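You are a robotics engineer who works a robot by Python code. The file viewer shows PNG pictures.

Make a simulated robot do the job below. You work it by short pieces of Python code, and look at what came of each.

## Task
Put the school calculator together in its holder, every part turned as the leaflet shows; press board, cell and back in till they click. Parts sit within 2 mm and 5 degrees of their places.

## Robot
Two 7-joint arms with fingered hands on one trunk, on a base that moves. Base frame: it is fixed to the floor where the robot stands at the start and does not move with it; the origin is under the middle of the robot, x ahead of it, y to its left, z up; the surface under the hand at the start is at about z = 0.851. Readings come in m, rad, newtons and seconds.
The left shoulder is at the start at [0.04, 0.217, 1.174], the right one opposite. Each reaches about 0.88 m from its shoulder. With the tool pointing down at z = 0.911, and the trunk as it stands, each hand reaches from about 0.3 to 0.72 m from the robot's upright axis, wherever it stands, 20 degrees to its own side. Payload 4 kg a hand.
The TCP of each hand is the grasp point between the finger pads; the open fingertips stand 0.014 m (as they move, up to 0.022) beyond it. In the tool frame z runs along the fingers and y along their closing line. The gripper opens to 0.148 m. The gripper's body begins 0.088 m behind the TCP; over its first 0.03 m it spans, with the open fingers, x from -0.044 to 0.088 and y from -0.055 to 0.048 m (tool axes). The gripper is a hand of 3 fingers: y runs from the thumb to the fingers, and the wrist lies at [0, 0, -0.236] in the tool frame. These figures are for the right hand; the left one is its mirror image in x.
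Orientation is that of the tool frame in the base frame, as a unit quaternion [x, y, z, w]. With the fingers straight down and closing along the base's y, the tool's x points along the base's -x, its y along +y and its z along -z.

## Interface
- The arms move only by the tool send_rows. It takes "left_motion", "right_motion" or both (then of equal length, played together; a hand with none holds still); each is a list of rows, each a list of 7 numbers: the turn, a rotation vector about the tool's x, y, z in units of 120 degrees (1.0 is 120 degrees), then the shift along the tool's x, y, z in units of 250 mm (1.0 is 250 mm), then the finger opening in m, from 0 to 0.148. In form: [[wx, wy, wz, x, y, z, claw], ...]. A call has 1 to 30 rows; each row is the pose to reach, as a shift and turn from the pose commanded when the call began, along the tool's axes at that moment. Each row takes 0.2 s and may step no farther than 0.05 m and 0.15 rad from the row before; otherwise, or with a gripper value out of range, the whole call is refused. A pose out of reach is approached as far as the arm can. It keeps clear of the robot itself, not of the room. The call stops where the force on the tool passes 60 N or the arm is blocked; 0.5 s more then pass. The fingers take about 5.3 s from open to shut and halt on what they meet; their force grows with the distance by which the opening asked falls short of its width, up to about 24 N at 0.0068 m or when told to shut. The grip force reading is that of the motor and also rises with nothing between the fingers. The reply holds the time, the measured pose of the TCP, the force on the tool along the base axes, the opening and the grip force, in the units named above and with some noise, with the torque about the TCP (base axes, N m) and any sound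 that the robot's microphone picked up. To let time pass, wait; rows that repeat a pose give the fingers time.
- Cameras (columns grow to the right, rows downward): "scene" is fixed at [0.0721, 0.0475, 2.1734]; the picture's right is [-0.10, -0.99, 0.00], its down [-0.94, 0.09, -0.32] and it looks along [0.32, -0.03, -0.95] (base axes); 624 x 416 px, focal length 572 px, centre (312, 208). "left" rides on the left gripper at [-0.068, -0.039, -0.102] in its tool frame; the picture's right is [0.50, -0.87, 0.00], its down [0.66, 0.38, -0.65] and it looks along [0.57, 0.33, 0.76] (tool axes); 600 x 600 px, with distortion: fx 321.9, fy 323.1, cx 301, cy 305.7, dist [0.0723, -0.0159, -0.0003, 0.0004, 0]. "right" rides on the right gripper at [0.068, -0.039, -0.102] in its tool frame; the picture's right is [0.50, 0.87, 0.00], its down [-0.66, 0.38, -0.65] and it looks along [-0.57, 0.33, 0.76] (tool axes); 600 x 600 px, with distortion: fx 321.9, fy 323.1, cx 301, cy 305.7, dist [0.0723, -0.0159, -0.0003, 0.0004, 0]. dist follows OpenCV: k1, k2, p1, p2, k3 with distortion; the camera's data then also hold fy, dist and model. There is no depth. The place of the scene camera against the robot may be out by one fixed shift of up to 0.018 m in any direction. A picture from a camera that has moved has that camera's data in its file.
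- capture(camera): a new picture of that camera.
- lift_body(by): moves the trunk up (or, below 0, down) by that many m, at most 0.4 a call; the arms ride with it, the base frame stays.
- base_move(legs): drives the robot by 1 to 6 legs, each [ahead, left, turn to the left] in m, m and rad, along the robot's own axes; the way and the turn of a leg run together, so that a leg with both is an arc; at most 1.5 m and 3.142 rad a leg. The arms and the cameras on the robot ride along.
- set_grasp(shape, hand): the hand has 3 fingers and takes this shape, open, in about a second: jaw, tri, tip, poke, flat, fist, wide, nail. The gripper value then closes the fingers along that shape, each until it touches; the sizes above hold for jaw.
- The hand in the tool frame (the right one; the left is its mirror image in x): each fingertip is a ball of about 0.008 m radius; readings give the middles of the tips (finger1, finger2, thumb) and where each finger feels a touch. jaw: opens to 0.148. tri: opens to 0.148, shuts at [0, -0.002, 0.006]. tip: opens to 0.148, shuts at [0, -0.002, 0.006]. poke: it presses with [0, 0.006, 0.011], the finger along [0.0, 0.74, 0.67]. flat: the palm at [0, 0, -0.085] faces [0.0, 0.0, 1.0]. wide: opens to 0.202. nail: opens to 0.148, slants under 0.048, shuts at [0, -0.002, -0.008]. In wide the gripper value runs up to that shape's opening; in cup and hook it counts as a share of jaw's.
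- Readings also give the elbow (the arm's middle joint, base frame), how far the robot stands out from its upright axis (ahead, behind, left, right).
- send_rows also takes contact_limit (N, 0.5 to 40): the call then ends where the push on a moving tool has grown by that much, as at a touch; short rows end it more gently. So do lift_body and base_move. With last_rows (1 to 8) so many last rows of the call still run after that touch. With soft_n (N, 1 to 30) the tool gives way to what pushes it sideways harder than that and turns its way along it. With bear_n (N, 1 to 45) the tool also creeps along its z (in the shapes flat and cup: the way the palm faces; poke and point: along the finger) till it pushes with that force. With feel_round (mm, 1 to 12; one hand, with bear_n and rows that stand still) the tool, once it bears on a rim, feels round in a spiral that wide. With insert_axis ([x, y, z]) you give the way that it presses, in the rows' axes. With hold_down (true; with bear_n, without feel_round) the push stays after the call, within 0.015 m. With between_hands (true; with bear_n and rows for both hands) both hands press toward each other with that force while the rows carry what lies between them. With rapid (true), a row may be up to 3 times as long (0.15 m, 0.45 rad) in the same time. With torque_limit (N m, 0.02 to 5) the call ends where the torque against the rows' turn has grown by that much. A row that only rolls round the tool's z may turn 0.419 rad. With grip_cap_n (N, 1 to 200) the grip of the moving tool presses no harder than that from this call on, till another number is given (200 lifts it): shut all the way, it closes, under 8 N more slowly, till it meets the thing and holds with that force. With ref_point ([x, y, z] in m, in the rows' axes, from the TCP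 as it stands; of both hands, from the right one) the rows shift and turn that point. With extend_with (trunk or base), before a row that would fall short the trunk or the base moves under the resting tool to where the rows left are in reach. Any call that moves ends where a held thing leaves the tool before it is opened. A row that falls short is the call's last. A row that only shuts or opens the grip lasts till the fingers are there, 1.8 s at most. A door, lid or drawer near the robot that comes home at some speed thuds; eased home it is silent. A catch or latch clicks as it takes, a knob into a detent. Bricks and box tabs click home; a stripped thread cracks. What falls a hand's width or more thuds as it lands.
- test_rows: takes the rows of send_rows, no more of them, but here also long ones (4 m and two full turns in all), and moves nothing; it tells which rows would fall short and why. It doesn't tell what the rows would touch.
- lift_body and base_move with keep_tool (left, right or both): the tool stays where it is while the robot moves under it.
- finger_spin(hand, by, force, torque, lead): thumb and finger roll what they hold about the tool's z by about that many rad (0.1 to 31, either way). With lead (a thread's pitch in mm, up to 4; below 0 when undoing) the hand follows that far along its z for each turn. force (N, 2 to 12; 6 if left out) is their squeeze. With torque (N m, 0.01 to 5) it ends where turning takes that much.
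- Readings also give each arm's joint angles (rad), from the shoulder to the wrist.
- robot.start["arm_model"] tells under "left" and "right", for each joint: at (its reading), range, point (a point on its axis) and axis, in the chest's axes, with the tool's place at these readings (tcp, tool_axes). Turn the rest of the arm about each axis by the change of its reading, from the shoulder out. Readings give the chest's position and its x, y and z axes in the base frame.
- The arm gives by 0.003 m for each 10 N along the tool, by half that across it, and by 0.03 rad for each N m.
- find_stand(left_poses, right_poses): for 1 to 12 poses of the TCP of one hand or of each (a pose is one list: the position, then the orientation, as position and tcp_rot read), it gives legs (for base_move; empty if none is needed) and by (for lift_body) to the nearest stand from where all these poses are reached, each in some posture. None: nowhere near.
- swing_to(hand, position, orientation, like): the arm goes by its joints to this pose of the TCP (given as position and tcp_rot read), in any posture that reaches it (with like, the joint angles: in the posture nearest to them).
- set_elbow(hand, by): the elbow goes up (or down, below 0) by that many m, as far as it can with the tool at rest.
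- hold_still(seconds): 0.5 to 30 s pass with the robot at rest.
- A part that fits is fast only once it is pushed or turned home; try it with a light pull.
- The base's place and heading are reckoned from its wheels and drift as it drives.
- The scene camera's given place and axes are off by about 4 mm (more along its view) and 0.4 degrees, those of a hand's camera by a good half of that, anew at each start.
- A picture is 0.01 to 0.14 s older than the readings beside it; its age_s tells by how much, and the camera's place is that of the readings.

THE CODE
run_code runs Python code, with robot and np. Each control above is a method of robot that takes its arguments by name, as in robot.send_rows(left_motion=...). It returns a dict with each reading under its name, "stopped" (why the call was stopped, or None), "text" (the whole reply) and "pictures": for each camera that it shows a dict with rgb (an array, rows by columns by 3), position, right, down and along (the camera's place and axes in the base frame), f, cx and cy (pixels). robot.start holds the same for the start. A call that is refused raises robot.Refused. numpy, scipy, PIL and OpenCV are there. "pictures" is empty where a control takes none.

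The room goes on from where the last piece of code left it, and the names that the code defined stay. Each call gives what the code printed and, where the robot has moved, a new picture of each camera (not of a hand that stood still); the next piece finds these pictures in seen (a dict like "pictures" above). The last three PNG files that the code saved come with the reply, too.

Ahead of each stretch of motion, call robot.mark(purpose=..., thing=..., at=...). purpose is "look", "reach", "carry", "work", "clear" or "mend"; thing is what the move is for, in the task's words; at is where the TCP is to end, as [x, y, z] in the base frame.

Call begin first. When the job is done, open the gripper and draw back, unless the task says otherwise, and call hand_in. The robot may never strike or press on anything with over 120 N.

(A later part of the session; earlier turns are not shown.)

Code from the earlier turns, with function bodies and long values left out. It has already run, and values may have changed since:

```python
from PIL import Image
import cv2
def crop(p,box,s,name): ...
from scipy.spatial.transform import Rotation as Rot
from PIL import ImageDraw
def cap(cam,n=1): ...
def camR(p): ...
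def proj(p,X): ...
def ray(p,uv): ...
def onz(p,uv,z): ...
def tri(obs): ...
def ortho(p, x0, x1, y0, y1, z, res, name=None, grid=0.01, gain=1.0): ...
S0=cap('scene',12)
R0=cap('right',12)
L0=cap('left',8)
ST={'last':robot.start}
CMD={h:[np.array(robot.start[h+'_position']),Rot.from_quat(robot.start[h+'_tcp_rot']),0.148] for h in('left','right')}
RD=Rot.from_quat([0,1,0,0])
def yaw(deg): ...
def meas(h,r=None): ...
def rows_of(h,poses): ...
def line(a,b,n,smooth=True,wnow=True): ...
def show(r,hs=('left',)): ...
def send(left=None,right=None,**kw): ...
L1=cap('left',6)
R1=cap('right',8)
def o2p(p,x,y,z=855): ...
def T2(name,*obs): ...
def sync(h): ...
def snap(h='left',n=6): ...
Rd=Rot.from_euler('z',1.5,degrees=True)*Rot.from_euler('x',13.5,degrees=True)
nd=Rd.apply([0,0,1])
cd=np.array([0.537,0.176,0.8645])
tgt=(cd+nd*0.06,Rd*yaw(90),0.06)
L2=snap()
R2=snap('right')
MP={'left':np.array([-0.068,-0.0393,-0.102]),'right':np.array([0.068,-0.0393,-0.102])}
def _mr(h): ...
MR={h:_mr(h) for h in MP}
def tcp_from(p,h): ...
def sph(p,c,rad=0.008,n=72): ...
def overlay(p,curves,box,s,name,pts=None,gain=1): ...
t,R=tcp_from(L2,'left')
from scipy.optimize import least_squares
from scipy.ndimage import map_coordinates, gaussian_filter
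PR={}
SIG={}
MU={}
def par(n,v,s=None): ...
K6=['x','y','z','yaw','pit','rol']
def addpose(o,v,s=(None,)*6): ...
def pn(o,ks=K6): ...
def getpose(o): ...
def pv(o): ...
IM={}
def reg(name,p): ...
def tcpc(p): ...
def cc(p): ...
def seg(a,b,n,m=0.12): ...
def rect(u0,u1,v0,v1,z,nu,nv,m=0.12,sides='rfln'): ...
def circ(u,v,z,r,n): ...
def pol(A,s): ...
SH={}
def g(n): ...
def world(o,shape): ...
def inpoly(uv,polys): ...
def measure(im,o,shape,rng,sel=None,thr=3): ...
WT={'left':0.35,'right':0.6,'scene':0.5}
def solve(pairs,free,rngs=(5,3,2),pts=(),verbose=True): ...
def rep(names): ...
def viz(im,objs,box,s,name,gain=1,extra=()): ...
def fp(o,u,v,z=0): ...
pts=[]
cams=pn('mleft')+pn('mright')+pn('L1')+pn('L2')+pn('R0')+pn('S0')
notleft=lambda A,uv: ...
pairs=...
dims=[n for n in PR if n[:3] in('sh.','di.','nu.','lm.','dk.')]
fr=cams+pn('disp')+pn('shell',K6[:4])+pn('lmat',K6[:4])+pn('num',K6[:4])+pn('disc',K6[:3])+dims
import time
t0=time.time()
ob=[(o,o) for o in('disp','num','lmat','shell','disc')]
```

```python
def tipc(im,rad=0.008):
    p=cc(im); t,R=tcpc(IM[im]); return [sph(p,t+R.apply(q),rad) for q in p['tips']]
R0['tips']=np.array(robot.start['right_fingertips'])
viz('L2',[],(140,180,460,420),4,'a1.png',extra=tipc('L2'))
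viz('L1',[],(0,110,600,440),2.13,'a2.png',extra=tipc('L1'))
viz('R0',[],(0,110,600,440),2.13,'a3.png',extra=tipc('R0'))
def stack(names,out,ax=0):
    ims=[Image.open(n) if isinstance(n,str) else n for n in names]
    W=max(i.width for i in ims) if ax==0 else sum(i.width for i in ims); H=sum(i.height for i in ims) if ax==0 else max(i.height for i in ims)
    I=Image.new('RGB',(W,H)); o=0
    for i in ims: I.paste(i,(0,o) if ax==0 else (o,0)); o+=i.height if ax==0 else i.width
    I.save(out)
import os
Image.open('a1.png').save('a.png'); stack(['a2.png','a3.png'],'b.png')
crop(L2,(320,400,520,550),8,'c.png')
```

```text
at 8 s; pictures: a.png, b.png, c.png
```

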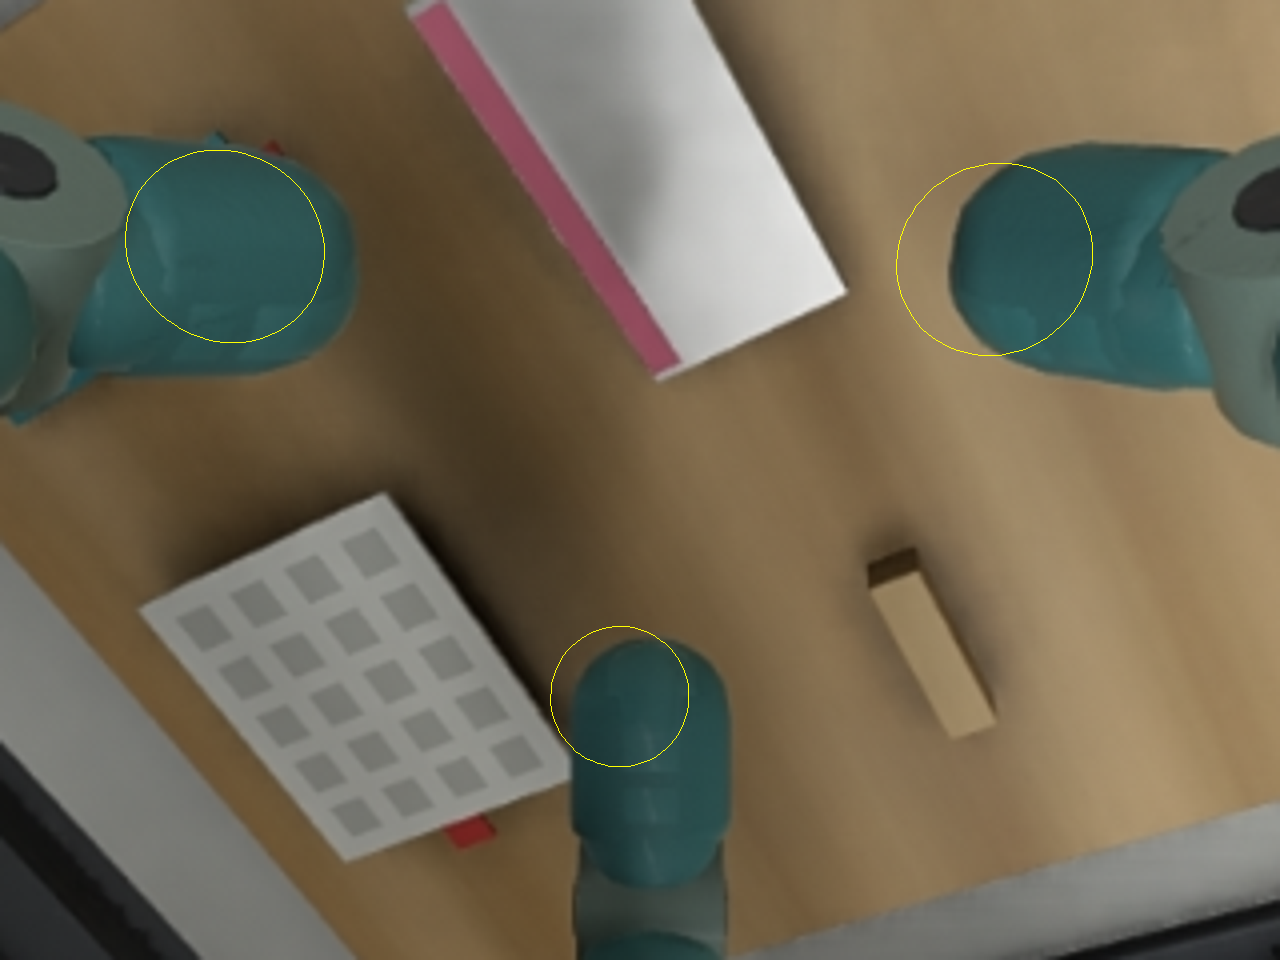

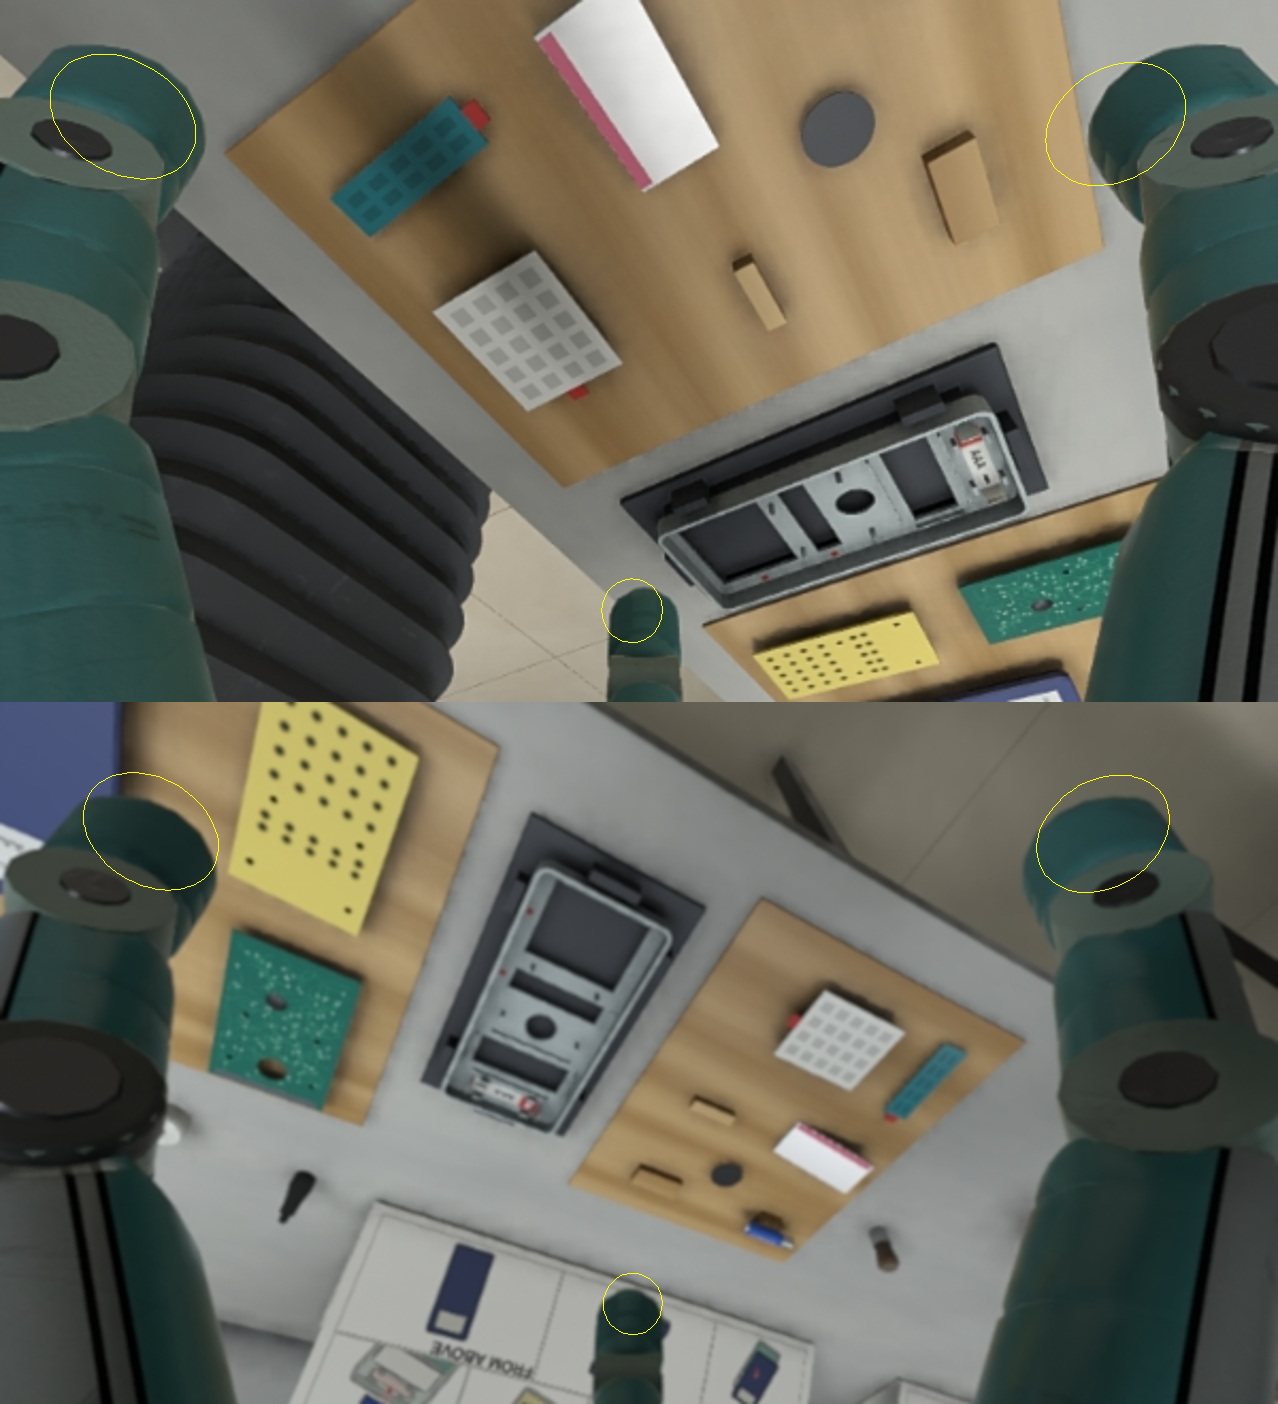

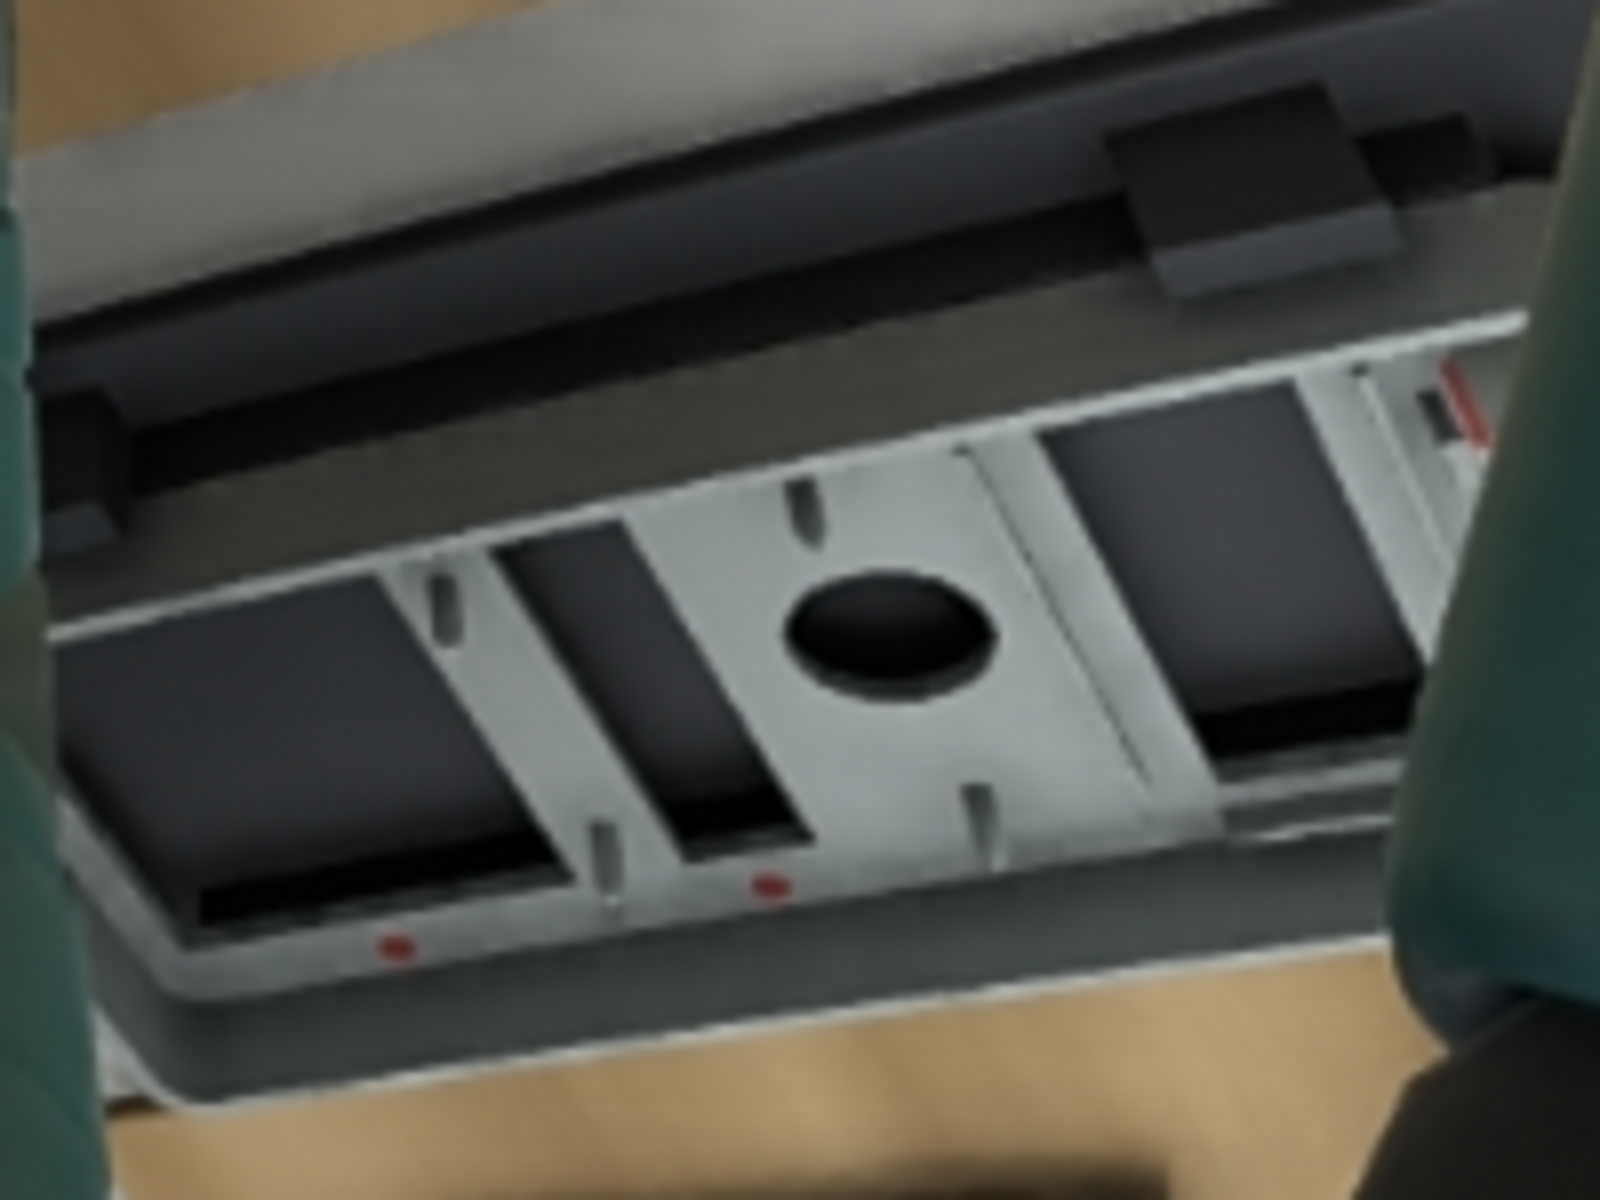

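```python
def zc(p,box,s,gain=1.0):
    I=Image.fromarray(np.clip(p['rgb']*float(gain),0,255).astype(np.uint8)).crop(box); return I.resize((int(I.width*s),int(I.height*s)),Image.BICUBIC)
stack([zc(L1,(270,380,330,500),8,1.5),zc(R0,(265,380,325,500),8,2),zc(L2,(270,370,330,490),8,1.5)],'a.png',1)
stack([zc(L1,(0,125,100,325),4,1.3),zc(L1,(500,125,600,325),4,1.3),zc(R0,(0,135,100,335),4,2),zc(R0,(490,135,590,335),4,2)],'b.png',1)
stack([zc(L2,(0,195,240,325),5,1.3),zc(L2,(360,195,600,325),5,1.3)],'c.png',0)
```

```text
at 8 s; pictures: a.png, b.png, c.png
```

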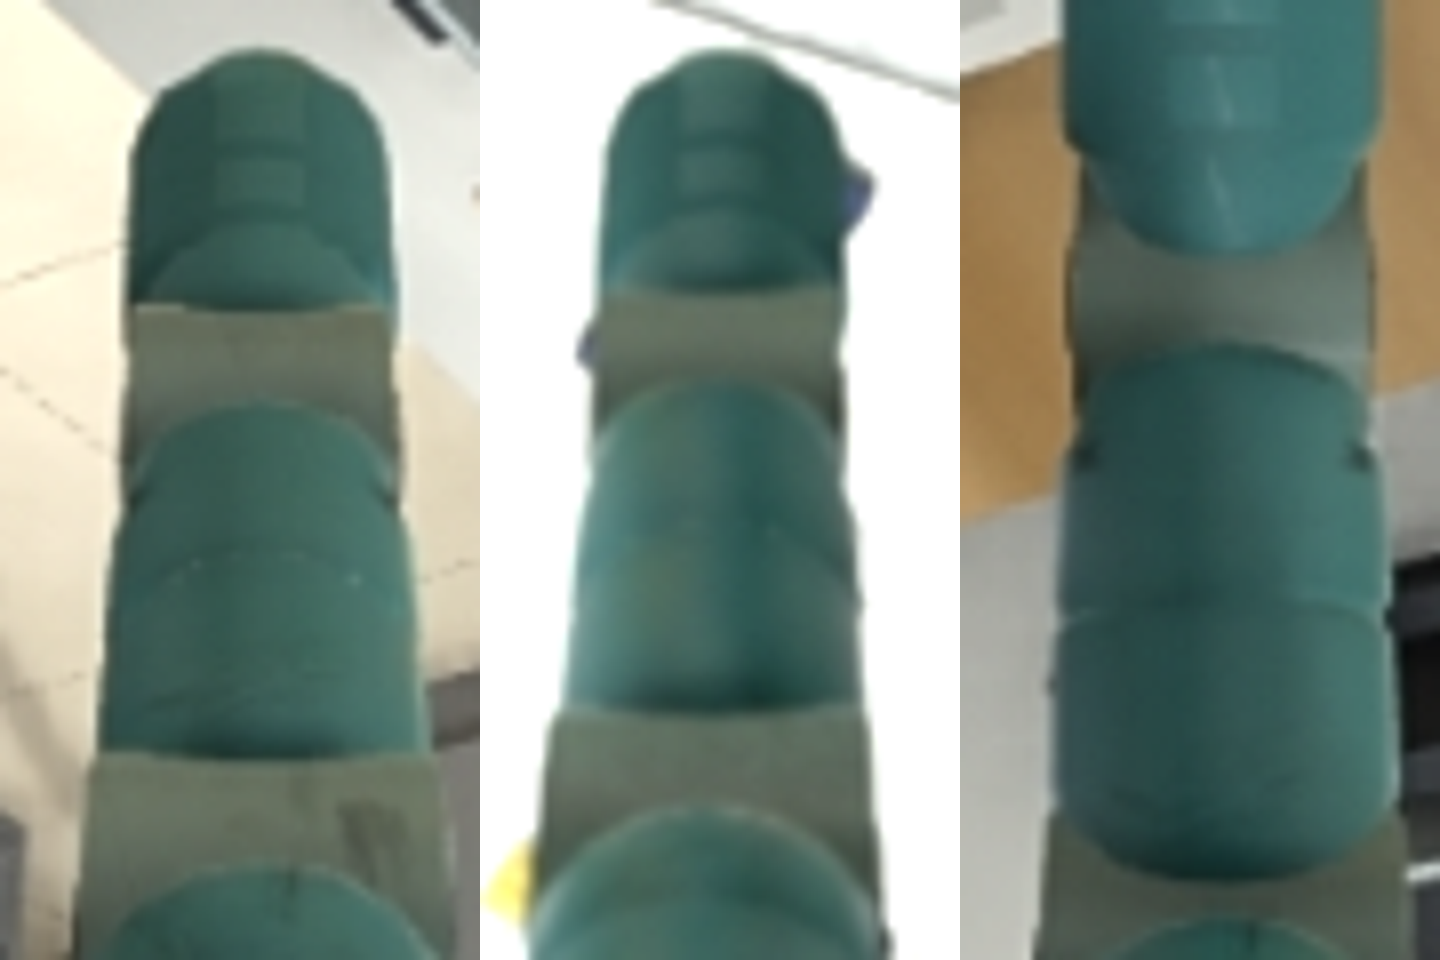

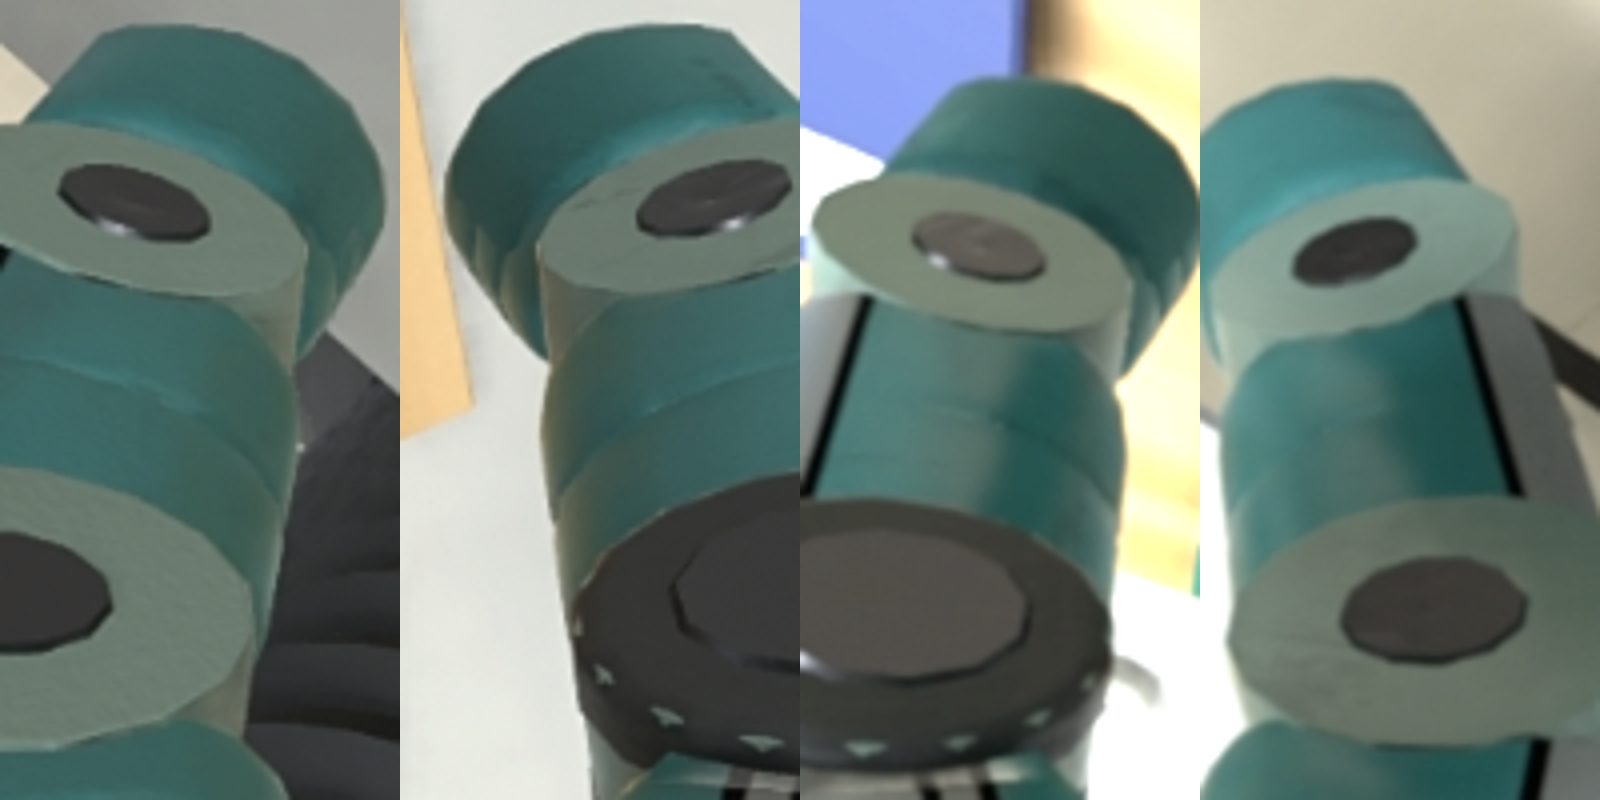

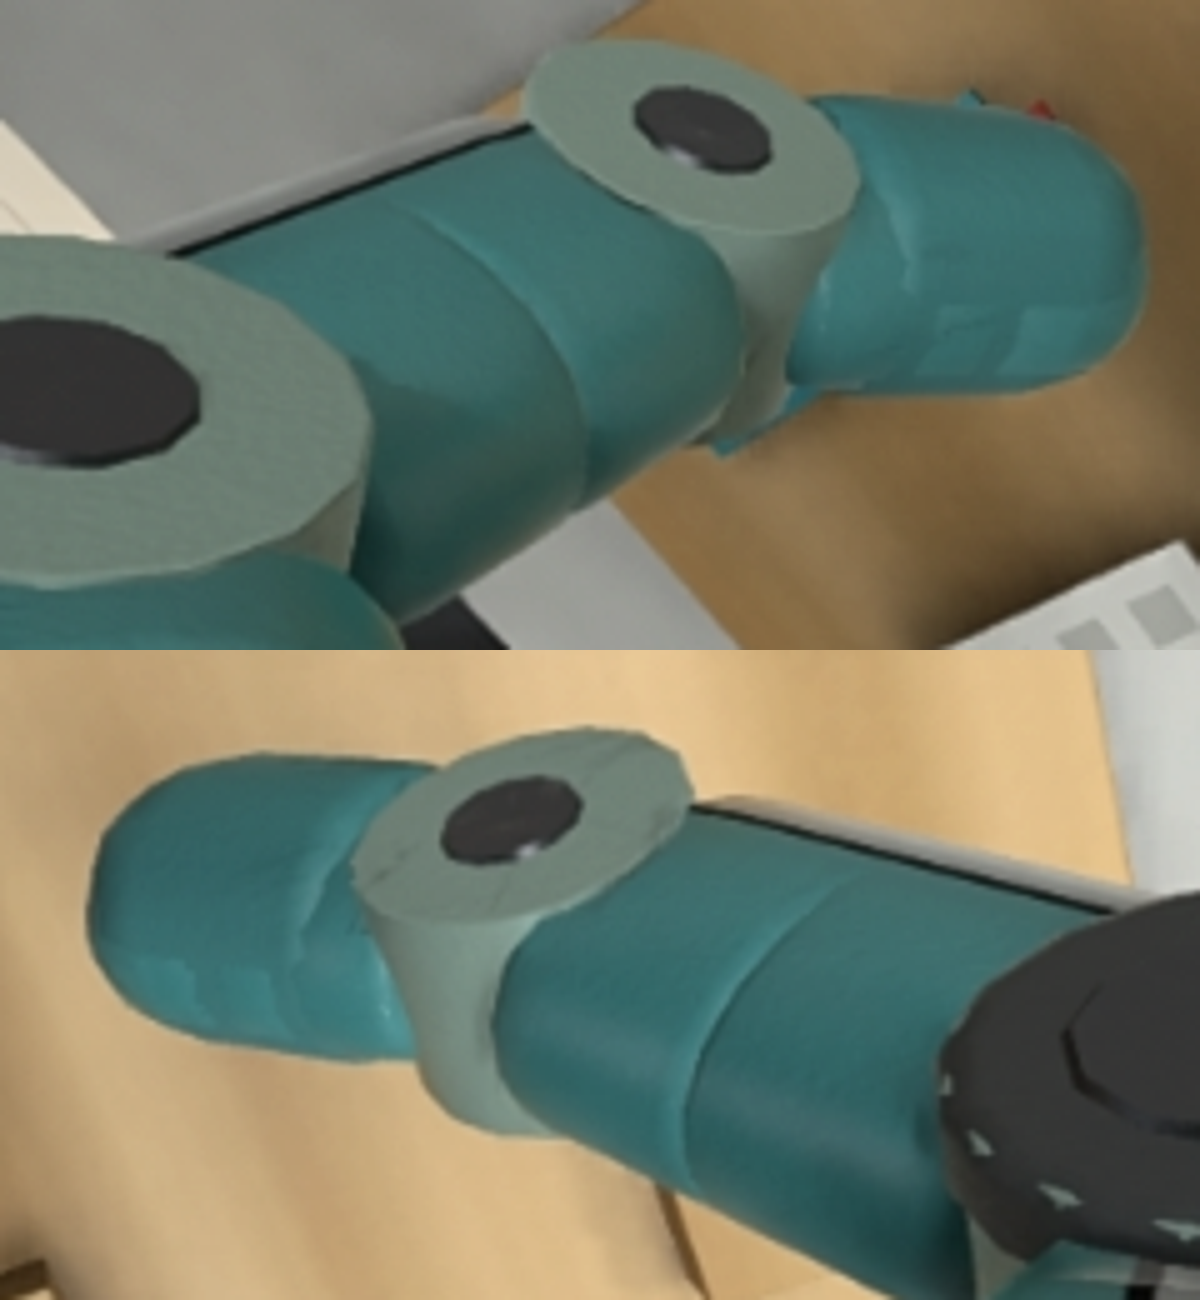

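```python
def getpose(o):
    if '@' in o:
        a,im=o.split('@'); t,R=tcpc(IM[im])
        if not a: return t,R
        t2,R2_=getpose(a); return t+R.apply(t2),R*R2_
    v=[PR[o+'.'+k] for k in K6]; return np.array(v[:3])/1000,Rot.from_euler('ZYX',v[3:],degrees=True)
for n,v in {'k.ro':88,'k.zo':-13,'k.rn':52,'k.zn':-13,'k.rnt':52,'k.znt':-13,'k.rho':8,'k.h':8.5}.items(): par(n,v)
def kn(phi,r,z,side):
    e=np.array([np.cos(np.radians(phi)),np.sin(np.radians(phi)),0]); t=np.array([-e[1],e[0],0])
    return e*r+np.array([0,0,z])+side*t,e,t
def kcirc(phi,r,z,s,n=24):
    c,e,t=kn(phi,r,z,s*g('k.h')); th=np.arange(n)*2*np.pi/n; ez=np.array([0,0,1.])
    return np.hstack([c+g('k.rho')*(np.outer(np.cos(th),e)+np.outer(np.sin(th),ez)),-np.outer(np.sin(th),e)+np.outer(np.cos(th),ez)])
SH['kLo']=lambda: pol(np.vstack([kcirc(150,g('k.ro'),g('k.zo'),1),kcirc(270,g('k.ro'),g('k.zo'),-1)]),0)
SH['kRo']=lambda: pol(np.vstack([kcirc(30,g('k.ro'),g('k.zo'),-1),kcirc(270,g('k.ro'),g('k.zo'),1)]),0)
SH['kLn']=lambda: pol(np.vstack([kcirc(150,g('k.rn'),g('k.zn'),1),kcirc(270,g('k.rnt'),g('k.znt'),-1)]),0)
def tw(im,fn): 
    def f():
        t,R=tcpc(IM[im]); return t+R.apply(fn()/1000)
    return f
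def corner(h,phi,r,z,s):
    c,e,t=kn(phi,g(r),g(z),0); cam=(MP[h]+getpose('m'+h)[0])*1000; d=c-cam; d-=t*(d@t); D=np.linalg.norm(d); d/=D
    n=np.cross(d,t); n*=np.sign(n[2]); rho=g('k.rho')
    return c-d*rho**2/D+n*rho+s*g('k.h')*t
kp=[]
for im,phi,s,r_,z_,uv in(('L1',150,1,'k.ro','k.zo',(135/4,125+201/4)),('L1',270,-1,'k.ro','k.zo',(500+314/4,125+197/4)),('R0',270,1,'k.ro','k.zo',(179/4,135+246/4)),('R0',30,-1,'k.ro','k.zo',(490+155/4,135+252/4)),('L2',150,1,'k.rn','k.zn',(704/5,195+129/5)),('L2',270,-1,'k.rnt','k.znt',(360+511/5,195+169/5))):
    kp.append((im,tw(im,lambda phi=phi,s=s,r_=r_,z_=z_: kn(phi,g(r_),g(z_),s*(g('k.h')+0.5))[0]),np.array(uv)-0.5,1.0))
for im,h,phi,s,uv in(('L1','left',30,1,(270+131/8,380+305/8)),('L1','left',30,-1,(270+389/8,380+307/8)),('R0','right',150,1,(265+(603-480)/8,380+290/8)),('R0','right',150,-1,(265+(838-480)/8,380+287/8))):
    kp.append((im,tw(im,lambda h=h,phi=phi,s=s: corner(h,phi,'k.ro','k.zo',s)),np.array(uv)-0.5,0.3))
for h in('left','right'):
    for k in 'xyz': SIG['m%s.%s'%(h,k)]=3; PR['m%s.%s'%(h,k)]=0
    for k in K6[3:]: SIG['m%s.%s'%(h,k)]=0.3
kd=[n for n in PR if n.startswith('k.')]
for im,fn,uv,s in kp: print(im,proj(cc(im),fn()),uv)
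solve([],pn('mleft',K6[:3])+pn('mright',K6[:3])+[k for k in kd if k!='k.rho'],rngs=(5,),pts=kp)
kpairs=[('L1','@L1','kLo'),('R0','@R0','kRo'),('L2','@L2','kLn')]
solve(kpairs,pn('mleft',K6[:3])+pn('mright',K6[:3])+kd,rngs=(5,3,2),pts=kp)
for o in('mleft','mright'): rep(pn(o))
rep(kd)
solve([],[c for c in cams if c[0]!='m']+pn('disp')+pn('shell',K6[:3])+pn('lmat',K6[:4])+pn('num',K6[:3])+pn('disc',K6[:3])+pn('mleft')+pn('mright'),rngs=(5,),pts=pts+kp)
solve(pairs+kpairs,fr+kd,rngs=(3.5,2,2),pts=kp)
for o in('mleft','mright','L1','L2','R0','S0','disp','shell','lmat','num','disc'): rep(pn(o))
rep(dims); rep(kd)
for im,fn,uv,s in kp: print(im,proj(cc(im),fn())-uv)
viz('L2',[('@L2','kLn')],(90,180,510,420),4,'a.png',extra=tipc('L2'))
viz('L1',[('@L1','kLo')],(0,110,600,440),2.13,'a2.png',extra=tipc('L1'))
viz('R0',[('@R0','kRo')],(0,110,600,440),2.13,'a3.png',extra=tipc('R0')); stack(['a2.png','a3.png'],'b.png'); os.remove('a2.png'); os.remove('a3.png')
```

```text
L1 [ 14.3888 152.9372] [ 33.25 174.75]
L1 [587.2102 154.705 ] [578.   173.75]
R0 [ 16.7662 154.5893] [ 44.25 196.  ]
R0 [588.6364 155.7878] [528.25 197.5 ]
L2 [163.425  222.9085] [140.3 220.3]
L2 [437.957 223.716] [461.7 228.3]
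L1 [284.8132 415.76  ] [285.875 417.625]
L1 [315.6774 415.8383] [318.125 417.875]
R0 [285.7004 416.9442] [279.875 415.75 ]
R0 [316.604  417.0645] [309.25  415.375]

L1/kLo n=16 med=0.41; R0/kRo n=42 med=0.30; L2/kLn n=0 med=-1.00
mleft.x=2.91(1.75), mleft.y=2.71(0.98), mleft.z=3.13(2.12), mleft.yaw=-0.18(0.00), mleft.pit=-0.06(0.00), mleft.rol=-0.03(0.00)
mright.x=4.74(1.95), mright.y=1.76(1.01), mright.z=-2.85(2.12), mright.yaw=-0.07(0.00), mright.pit=0.11(0.00), mright.rol=0.26(0.00)
k.ro=78.09(2.09), k.zo=-19.26(3.06), k.rn=55.03(1.50), k.zn=-18.01(3.13), k.rnt=52.83(1.44), k.znt=-19.82(3.09), k.rho=8.00(0.22), k.h=7.73(0.22)

L1/disp n=64 med=0.07; L1/num n=224 med=0.06; L1/lmat n=104 med=0.09; L2/disp n=64 med=0.07; L2/num n=221 med=0.05; L2/lmat n=78 med=0.10; R0/disp n=61 med=0.15; R0/num n=224 med=0.10; R0/lmat n=120 med=0.16; S0/lmat n=113 med=0.14; S0/numo n=64 med=0.08; S0/disc n=36 med=0.23; L1/disc n=35 med=0.13; R0/disc n=36 med=0.14; L1/shell n=147 med=0.06; L2/shell n=126 med=0.09; R0/shell n=158 med=0.23; L1/kLo n=16 med=0.38; R0/kRo n=42 med=0.32; L2/kLn n=0 med=-1.00
mleft.x=2.27(0.58), mleft.y=2.21(0.38), mleft.z=3.93(1.54), mleft.yaw=-0.09(0.05), mleft.pit=0.01(0.06), mleft.rol=-0.04(0.07)
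mright.x=5.65(0.69), mright.y=1.37(0.40), mright.z=-1.87(1.55), mright.yaw=0.01(0.04), mright.pit=-0.00(0.07), mright.rol=0.18(0.08)
L1.x=-0.11(0.28), L1.y=-0.60(0.33), L1.z=0.73(0.27), L1.yaw=0.04(0.05), L1.pit=-0.01(0.06), L1.rol=-0.03(0.05)
L2.x=0.61(0.28), L2.y=0.21(0.34), L2.z=-0.52(0.35), L2.yaw=0.04(0.05), L2.pit=-0.01(0.06), L2.rol=0.10(0.05)
R0.x=-0.49(0.37), R0.y=0.40(0.37), R0.z=-0.21(0.36), R0.yaw=0.04(0.06), R0.pit=0.14(0.07), R0.rol=-0.08(0.07)
S0.x=5.45(5.03), S0.y=-5.27(6.19), S0.z=0.33(4.82), S0.yaw=-0.12(0.10), S0.pit=-0.06(0.23), S0.rol=-0.14(0.27)
disp.x=534.29(0.33), disp.y=175.01(0.53), disp.z=863.43(1.65), disp.yaw=1.54(0.14), disp.pit=-0.68(0.48), disp.rol=13.09(0.33)
shell.x=533.48(0.35), shell.y=-45.83(0.37), shell.z=865.31(1.65), shell.yaw=1.59(0.09), shell.pit=0.00(0.00), shell.rol=0.00(0.00)
lmat.x=528.64(0.32), lmat.y=129.29(0.45), lmat.z=852.82(1.65), lmat.yaw=1.56(0.06), lmat.pit=0.00(0.00), lmat.rol=0.00(0.00)
num.x=451.37(0.29), num.y=117.60(0.42), num.z=866.52(1.64), num.yaw=1.57(0.08), num.pit=0.00(0.00), num.rol=0.00(0.00)
disc.x=587.60(0.42), disc.y=129.09(0.46), disc.z=857.31(1.66), disc.yaw=0.00(0.00), disc.pit=0.00(0.00), disc.rol=0.00(0.00)
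sh.rn=9.42(0.06), sh.d0=21.30(0.11), sh.d1=43.07(0.15), sh.dw=28.77(0.16), sh.f0=-30.79(0.13), sh.f1=-17.29(0.10), sh.fw=27.73(0.17), sh.n0=-87.88(0.28), sh.n1=-42.43(0.15), sh.nw=27.75(0.13), di.a=15.65(0.06), di.b=31.71(0.13), nu.a=25.46(0.09), nu.b=30.40(0.10), nu.pu=11.35(0.04), nu.pv=11.07(0.04), nu.su=3.44(0.03), nu.sv=3.67(0.02), lm.a=128.34(0.38), lm.b=100.53(0.29), dk.r=12.18(0.06)
k.ro=78.82(0.70), k.zo=-17.70(1.60), k.rn=55.52(0.55), k.zn=-16.45(1.67), k.rnt=53.32(0.53), k.znt=-18.58(1.67), k.rho=8.03(0.08), k.h=7.90(0.10)
L1 [-0.0627 -0.1718]
L1 [-2.1775  1.3072]
R0 [ 1.3225 -0.1146]
R0 [-0.2895 -0.4802]
L2 [ 0.0005 -0.0004]
L2 [-0.0005 -0.0008]
L1 [0.7109 0.2473]
L1 [-0.3236  0.0479]
R0 [-0.6393  0.079 ]
R0 [-0.4267  0.5101]
at 8 s; pictures: a.png, b.png
```

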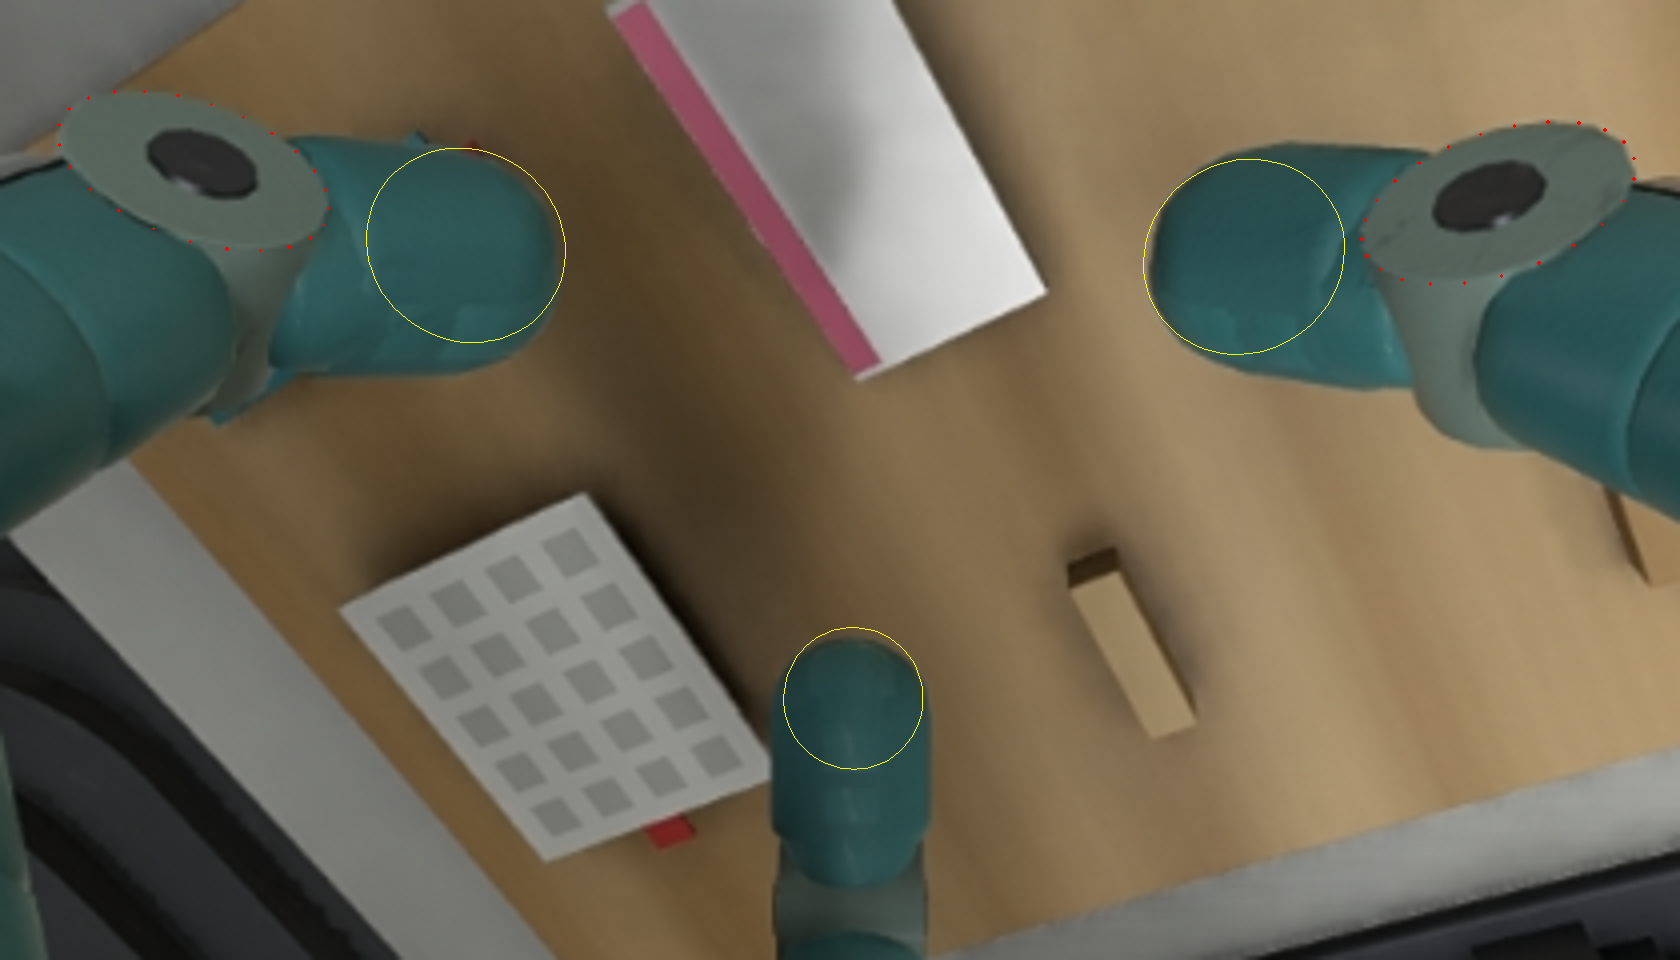

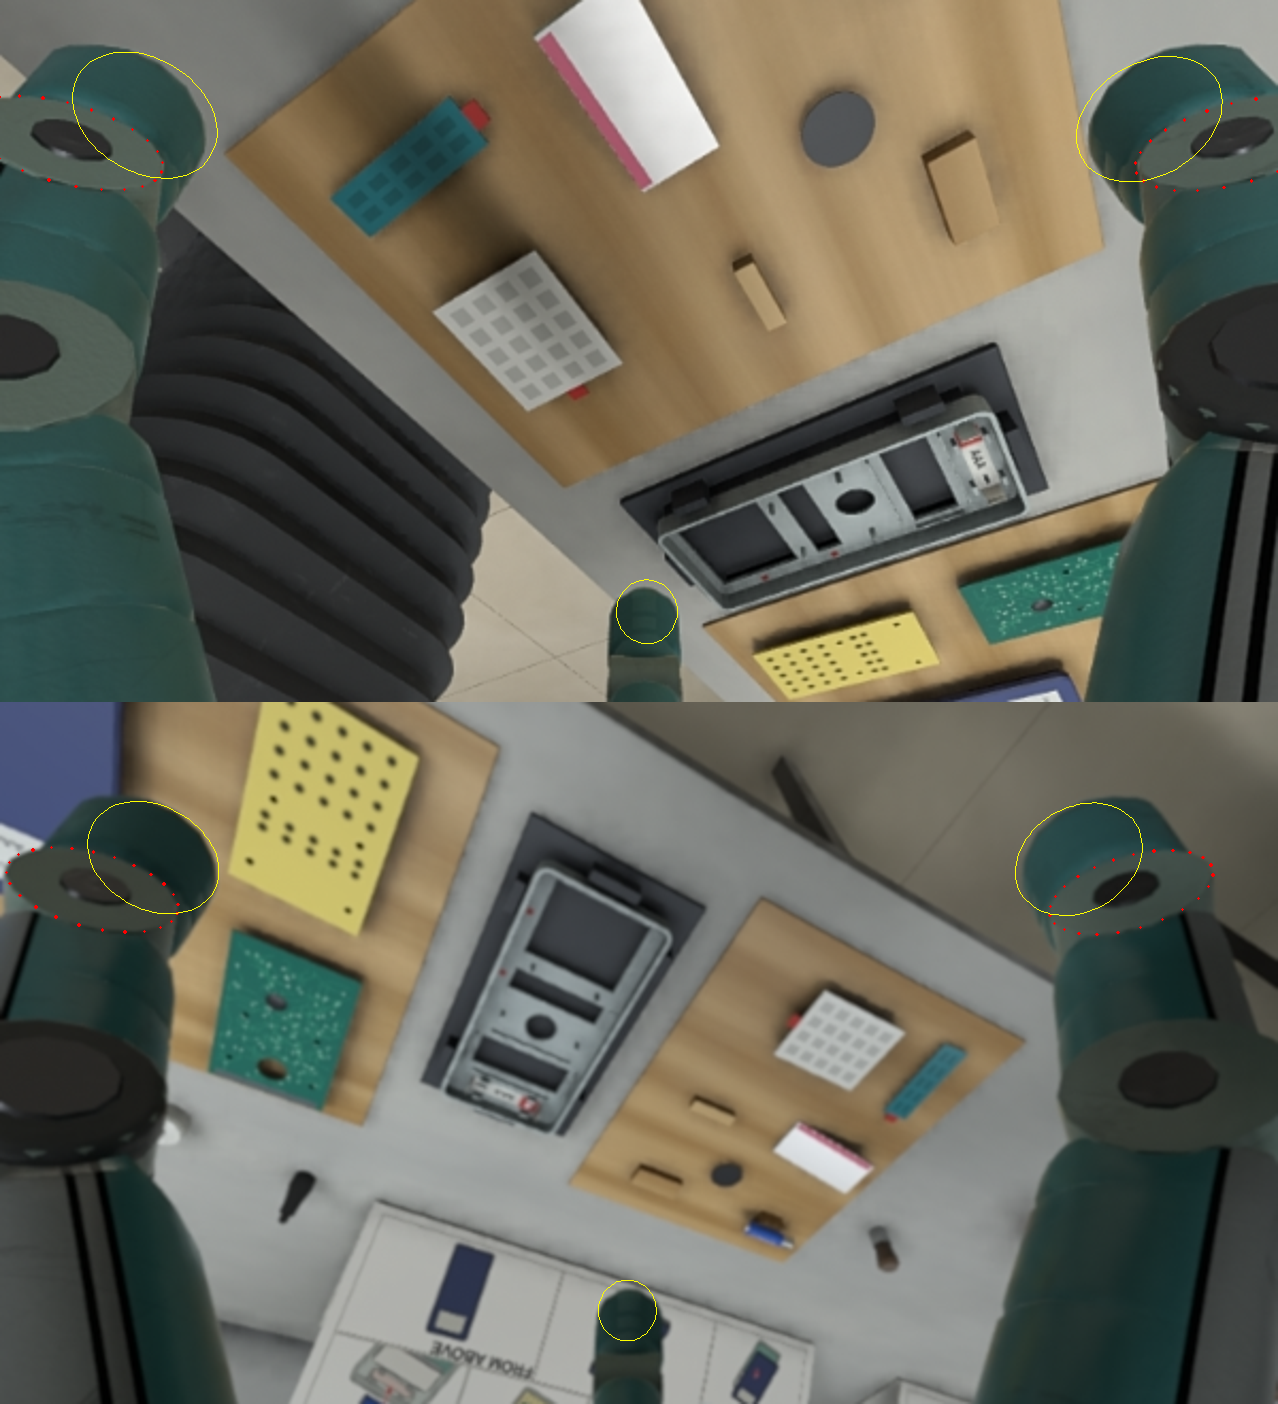

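```python
r=robot.set_grasp(shape='jaw',hand='left'); ST['last']=r; show(r)
CMD['left']=[*tcpc(IM['L2']),0.148]
cd,_=getpose('disp'); Rd=Rot.from_euler('ZYX',[1.55,0,13.1],degrees=True)
tgt=(cd+Rd.apply([-0.0076,0,0.03]),Rd*yaw(90),0.058)
robot.mark(purpose='reach',thing='display',at=[float(v) for v in cd+Rd.apply([-0.0076,0,0.01])])
r=send(left=line(CMD['left'],tgt,13))
L3=snap(); reg('L3',L3); R3=snap('right')
viz('L3',[('disp','disp'),('num','num')],(90,130,510,420),4,'a.png',extra=tipc('L3'))
zc(R3,(300,220,520,440),5,1.4).save('b.png')
```

```text
t 9.2 stopped: None
left pos [0.536  0.1615 0.9252] ypr [ 91.64 -13.65  -0.03] cmd [0.5374 0.162  0.9228] F [-0.3, 0.1, -0.5] T [0.02, -0.05, 0.0] w 0.1376 g 0.1
  tips [[-0.0697, 0.0399, 0.0062], [0.07, 0.0398, 0.0061], [-0.0001, -0.0786, 0.0069]]
t 12.2 stopped: None
left pos [0.527  0.168  0.8927] ypr [ 91.69 -13.24   0.21] cmd [0.5269 0.168  0.8926] F [-1.2, 0.0, -0.5] T [-0.01, 0.01, -0.03] w 0.0572 g 0.0
  tips [[-0.0319, 0.0196, 0.0061], [0.0324, 0.0181, 0.0062], [-0.0003, -0.0368, 0.0062]]
   left joints allow a turn about the tool's z of : [3.665, -2.793]
at 12 s; pictures: scene, left, a.png, b.png
```

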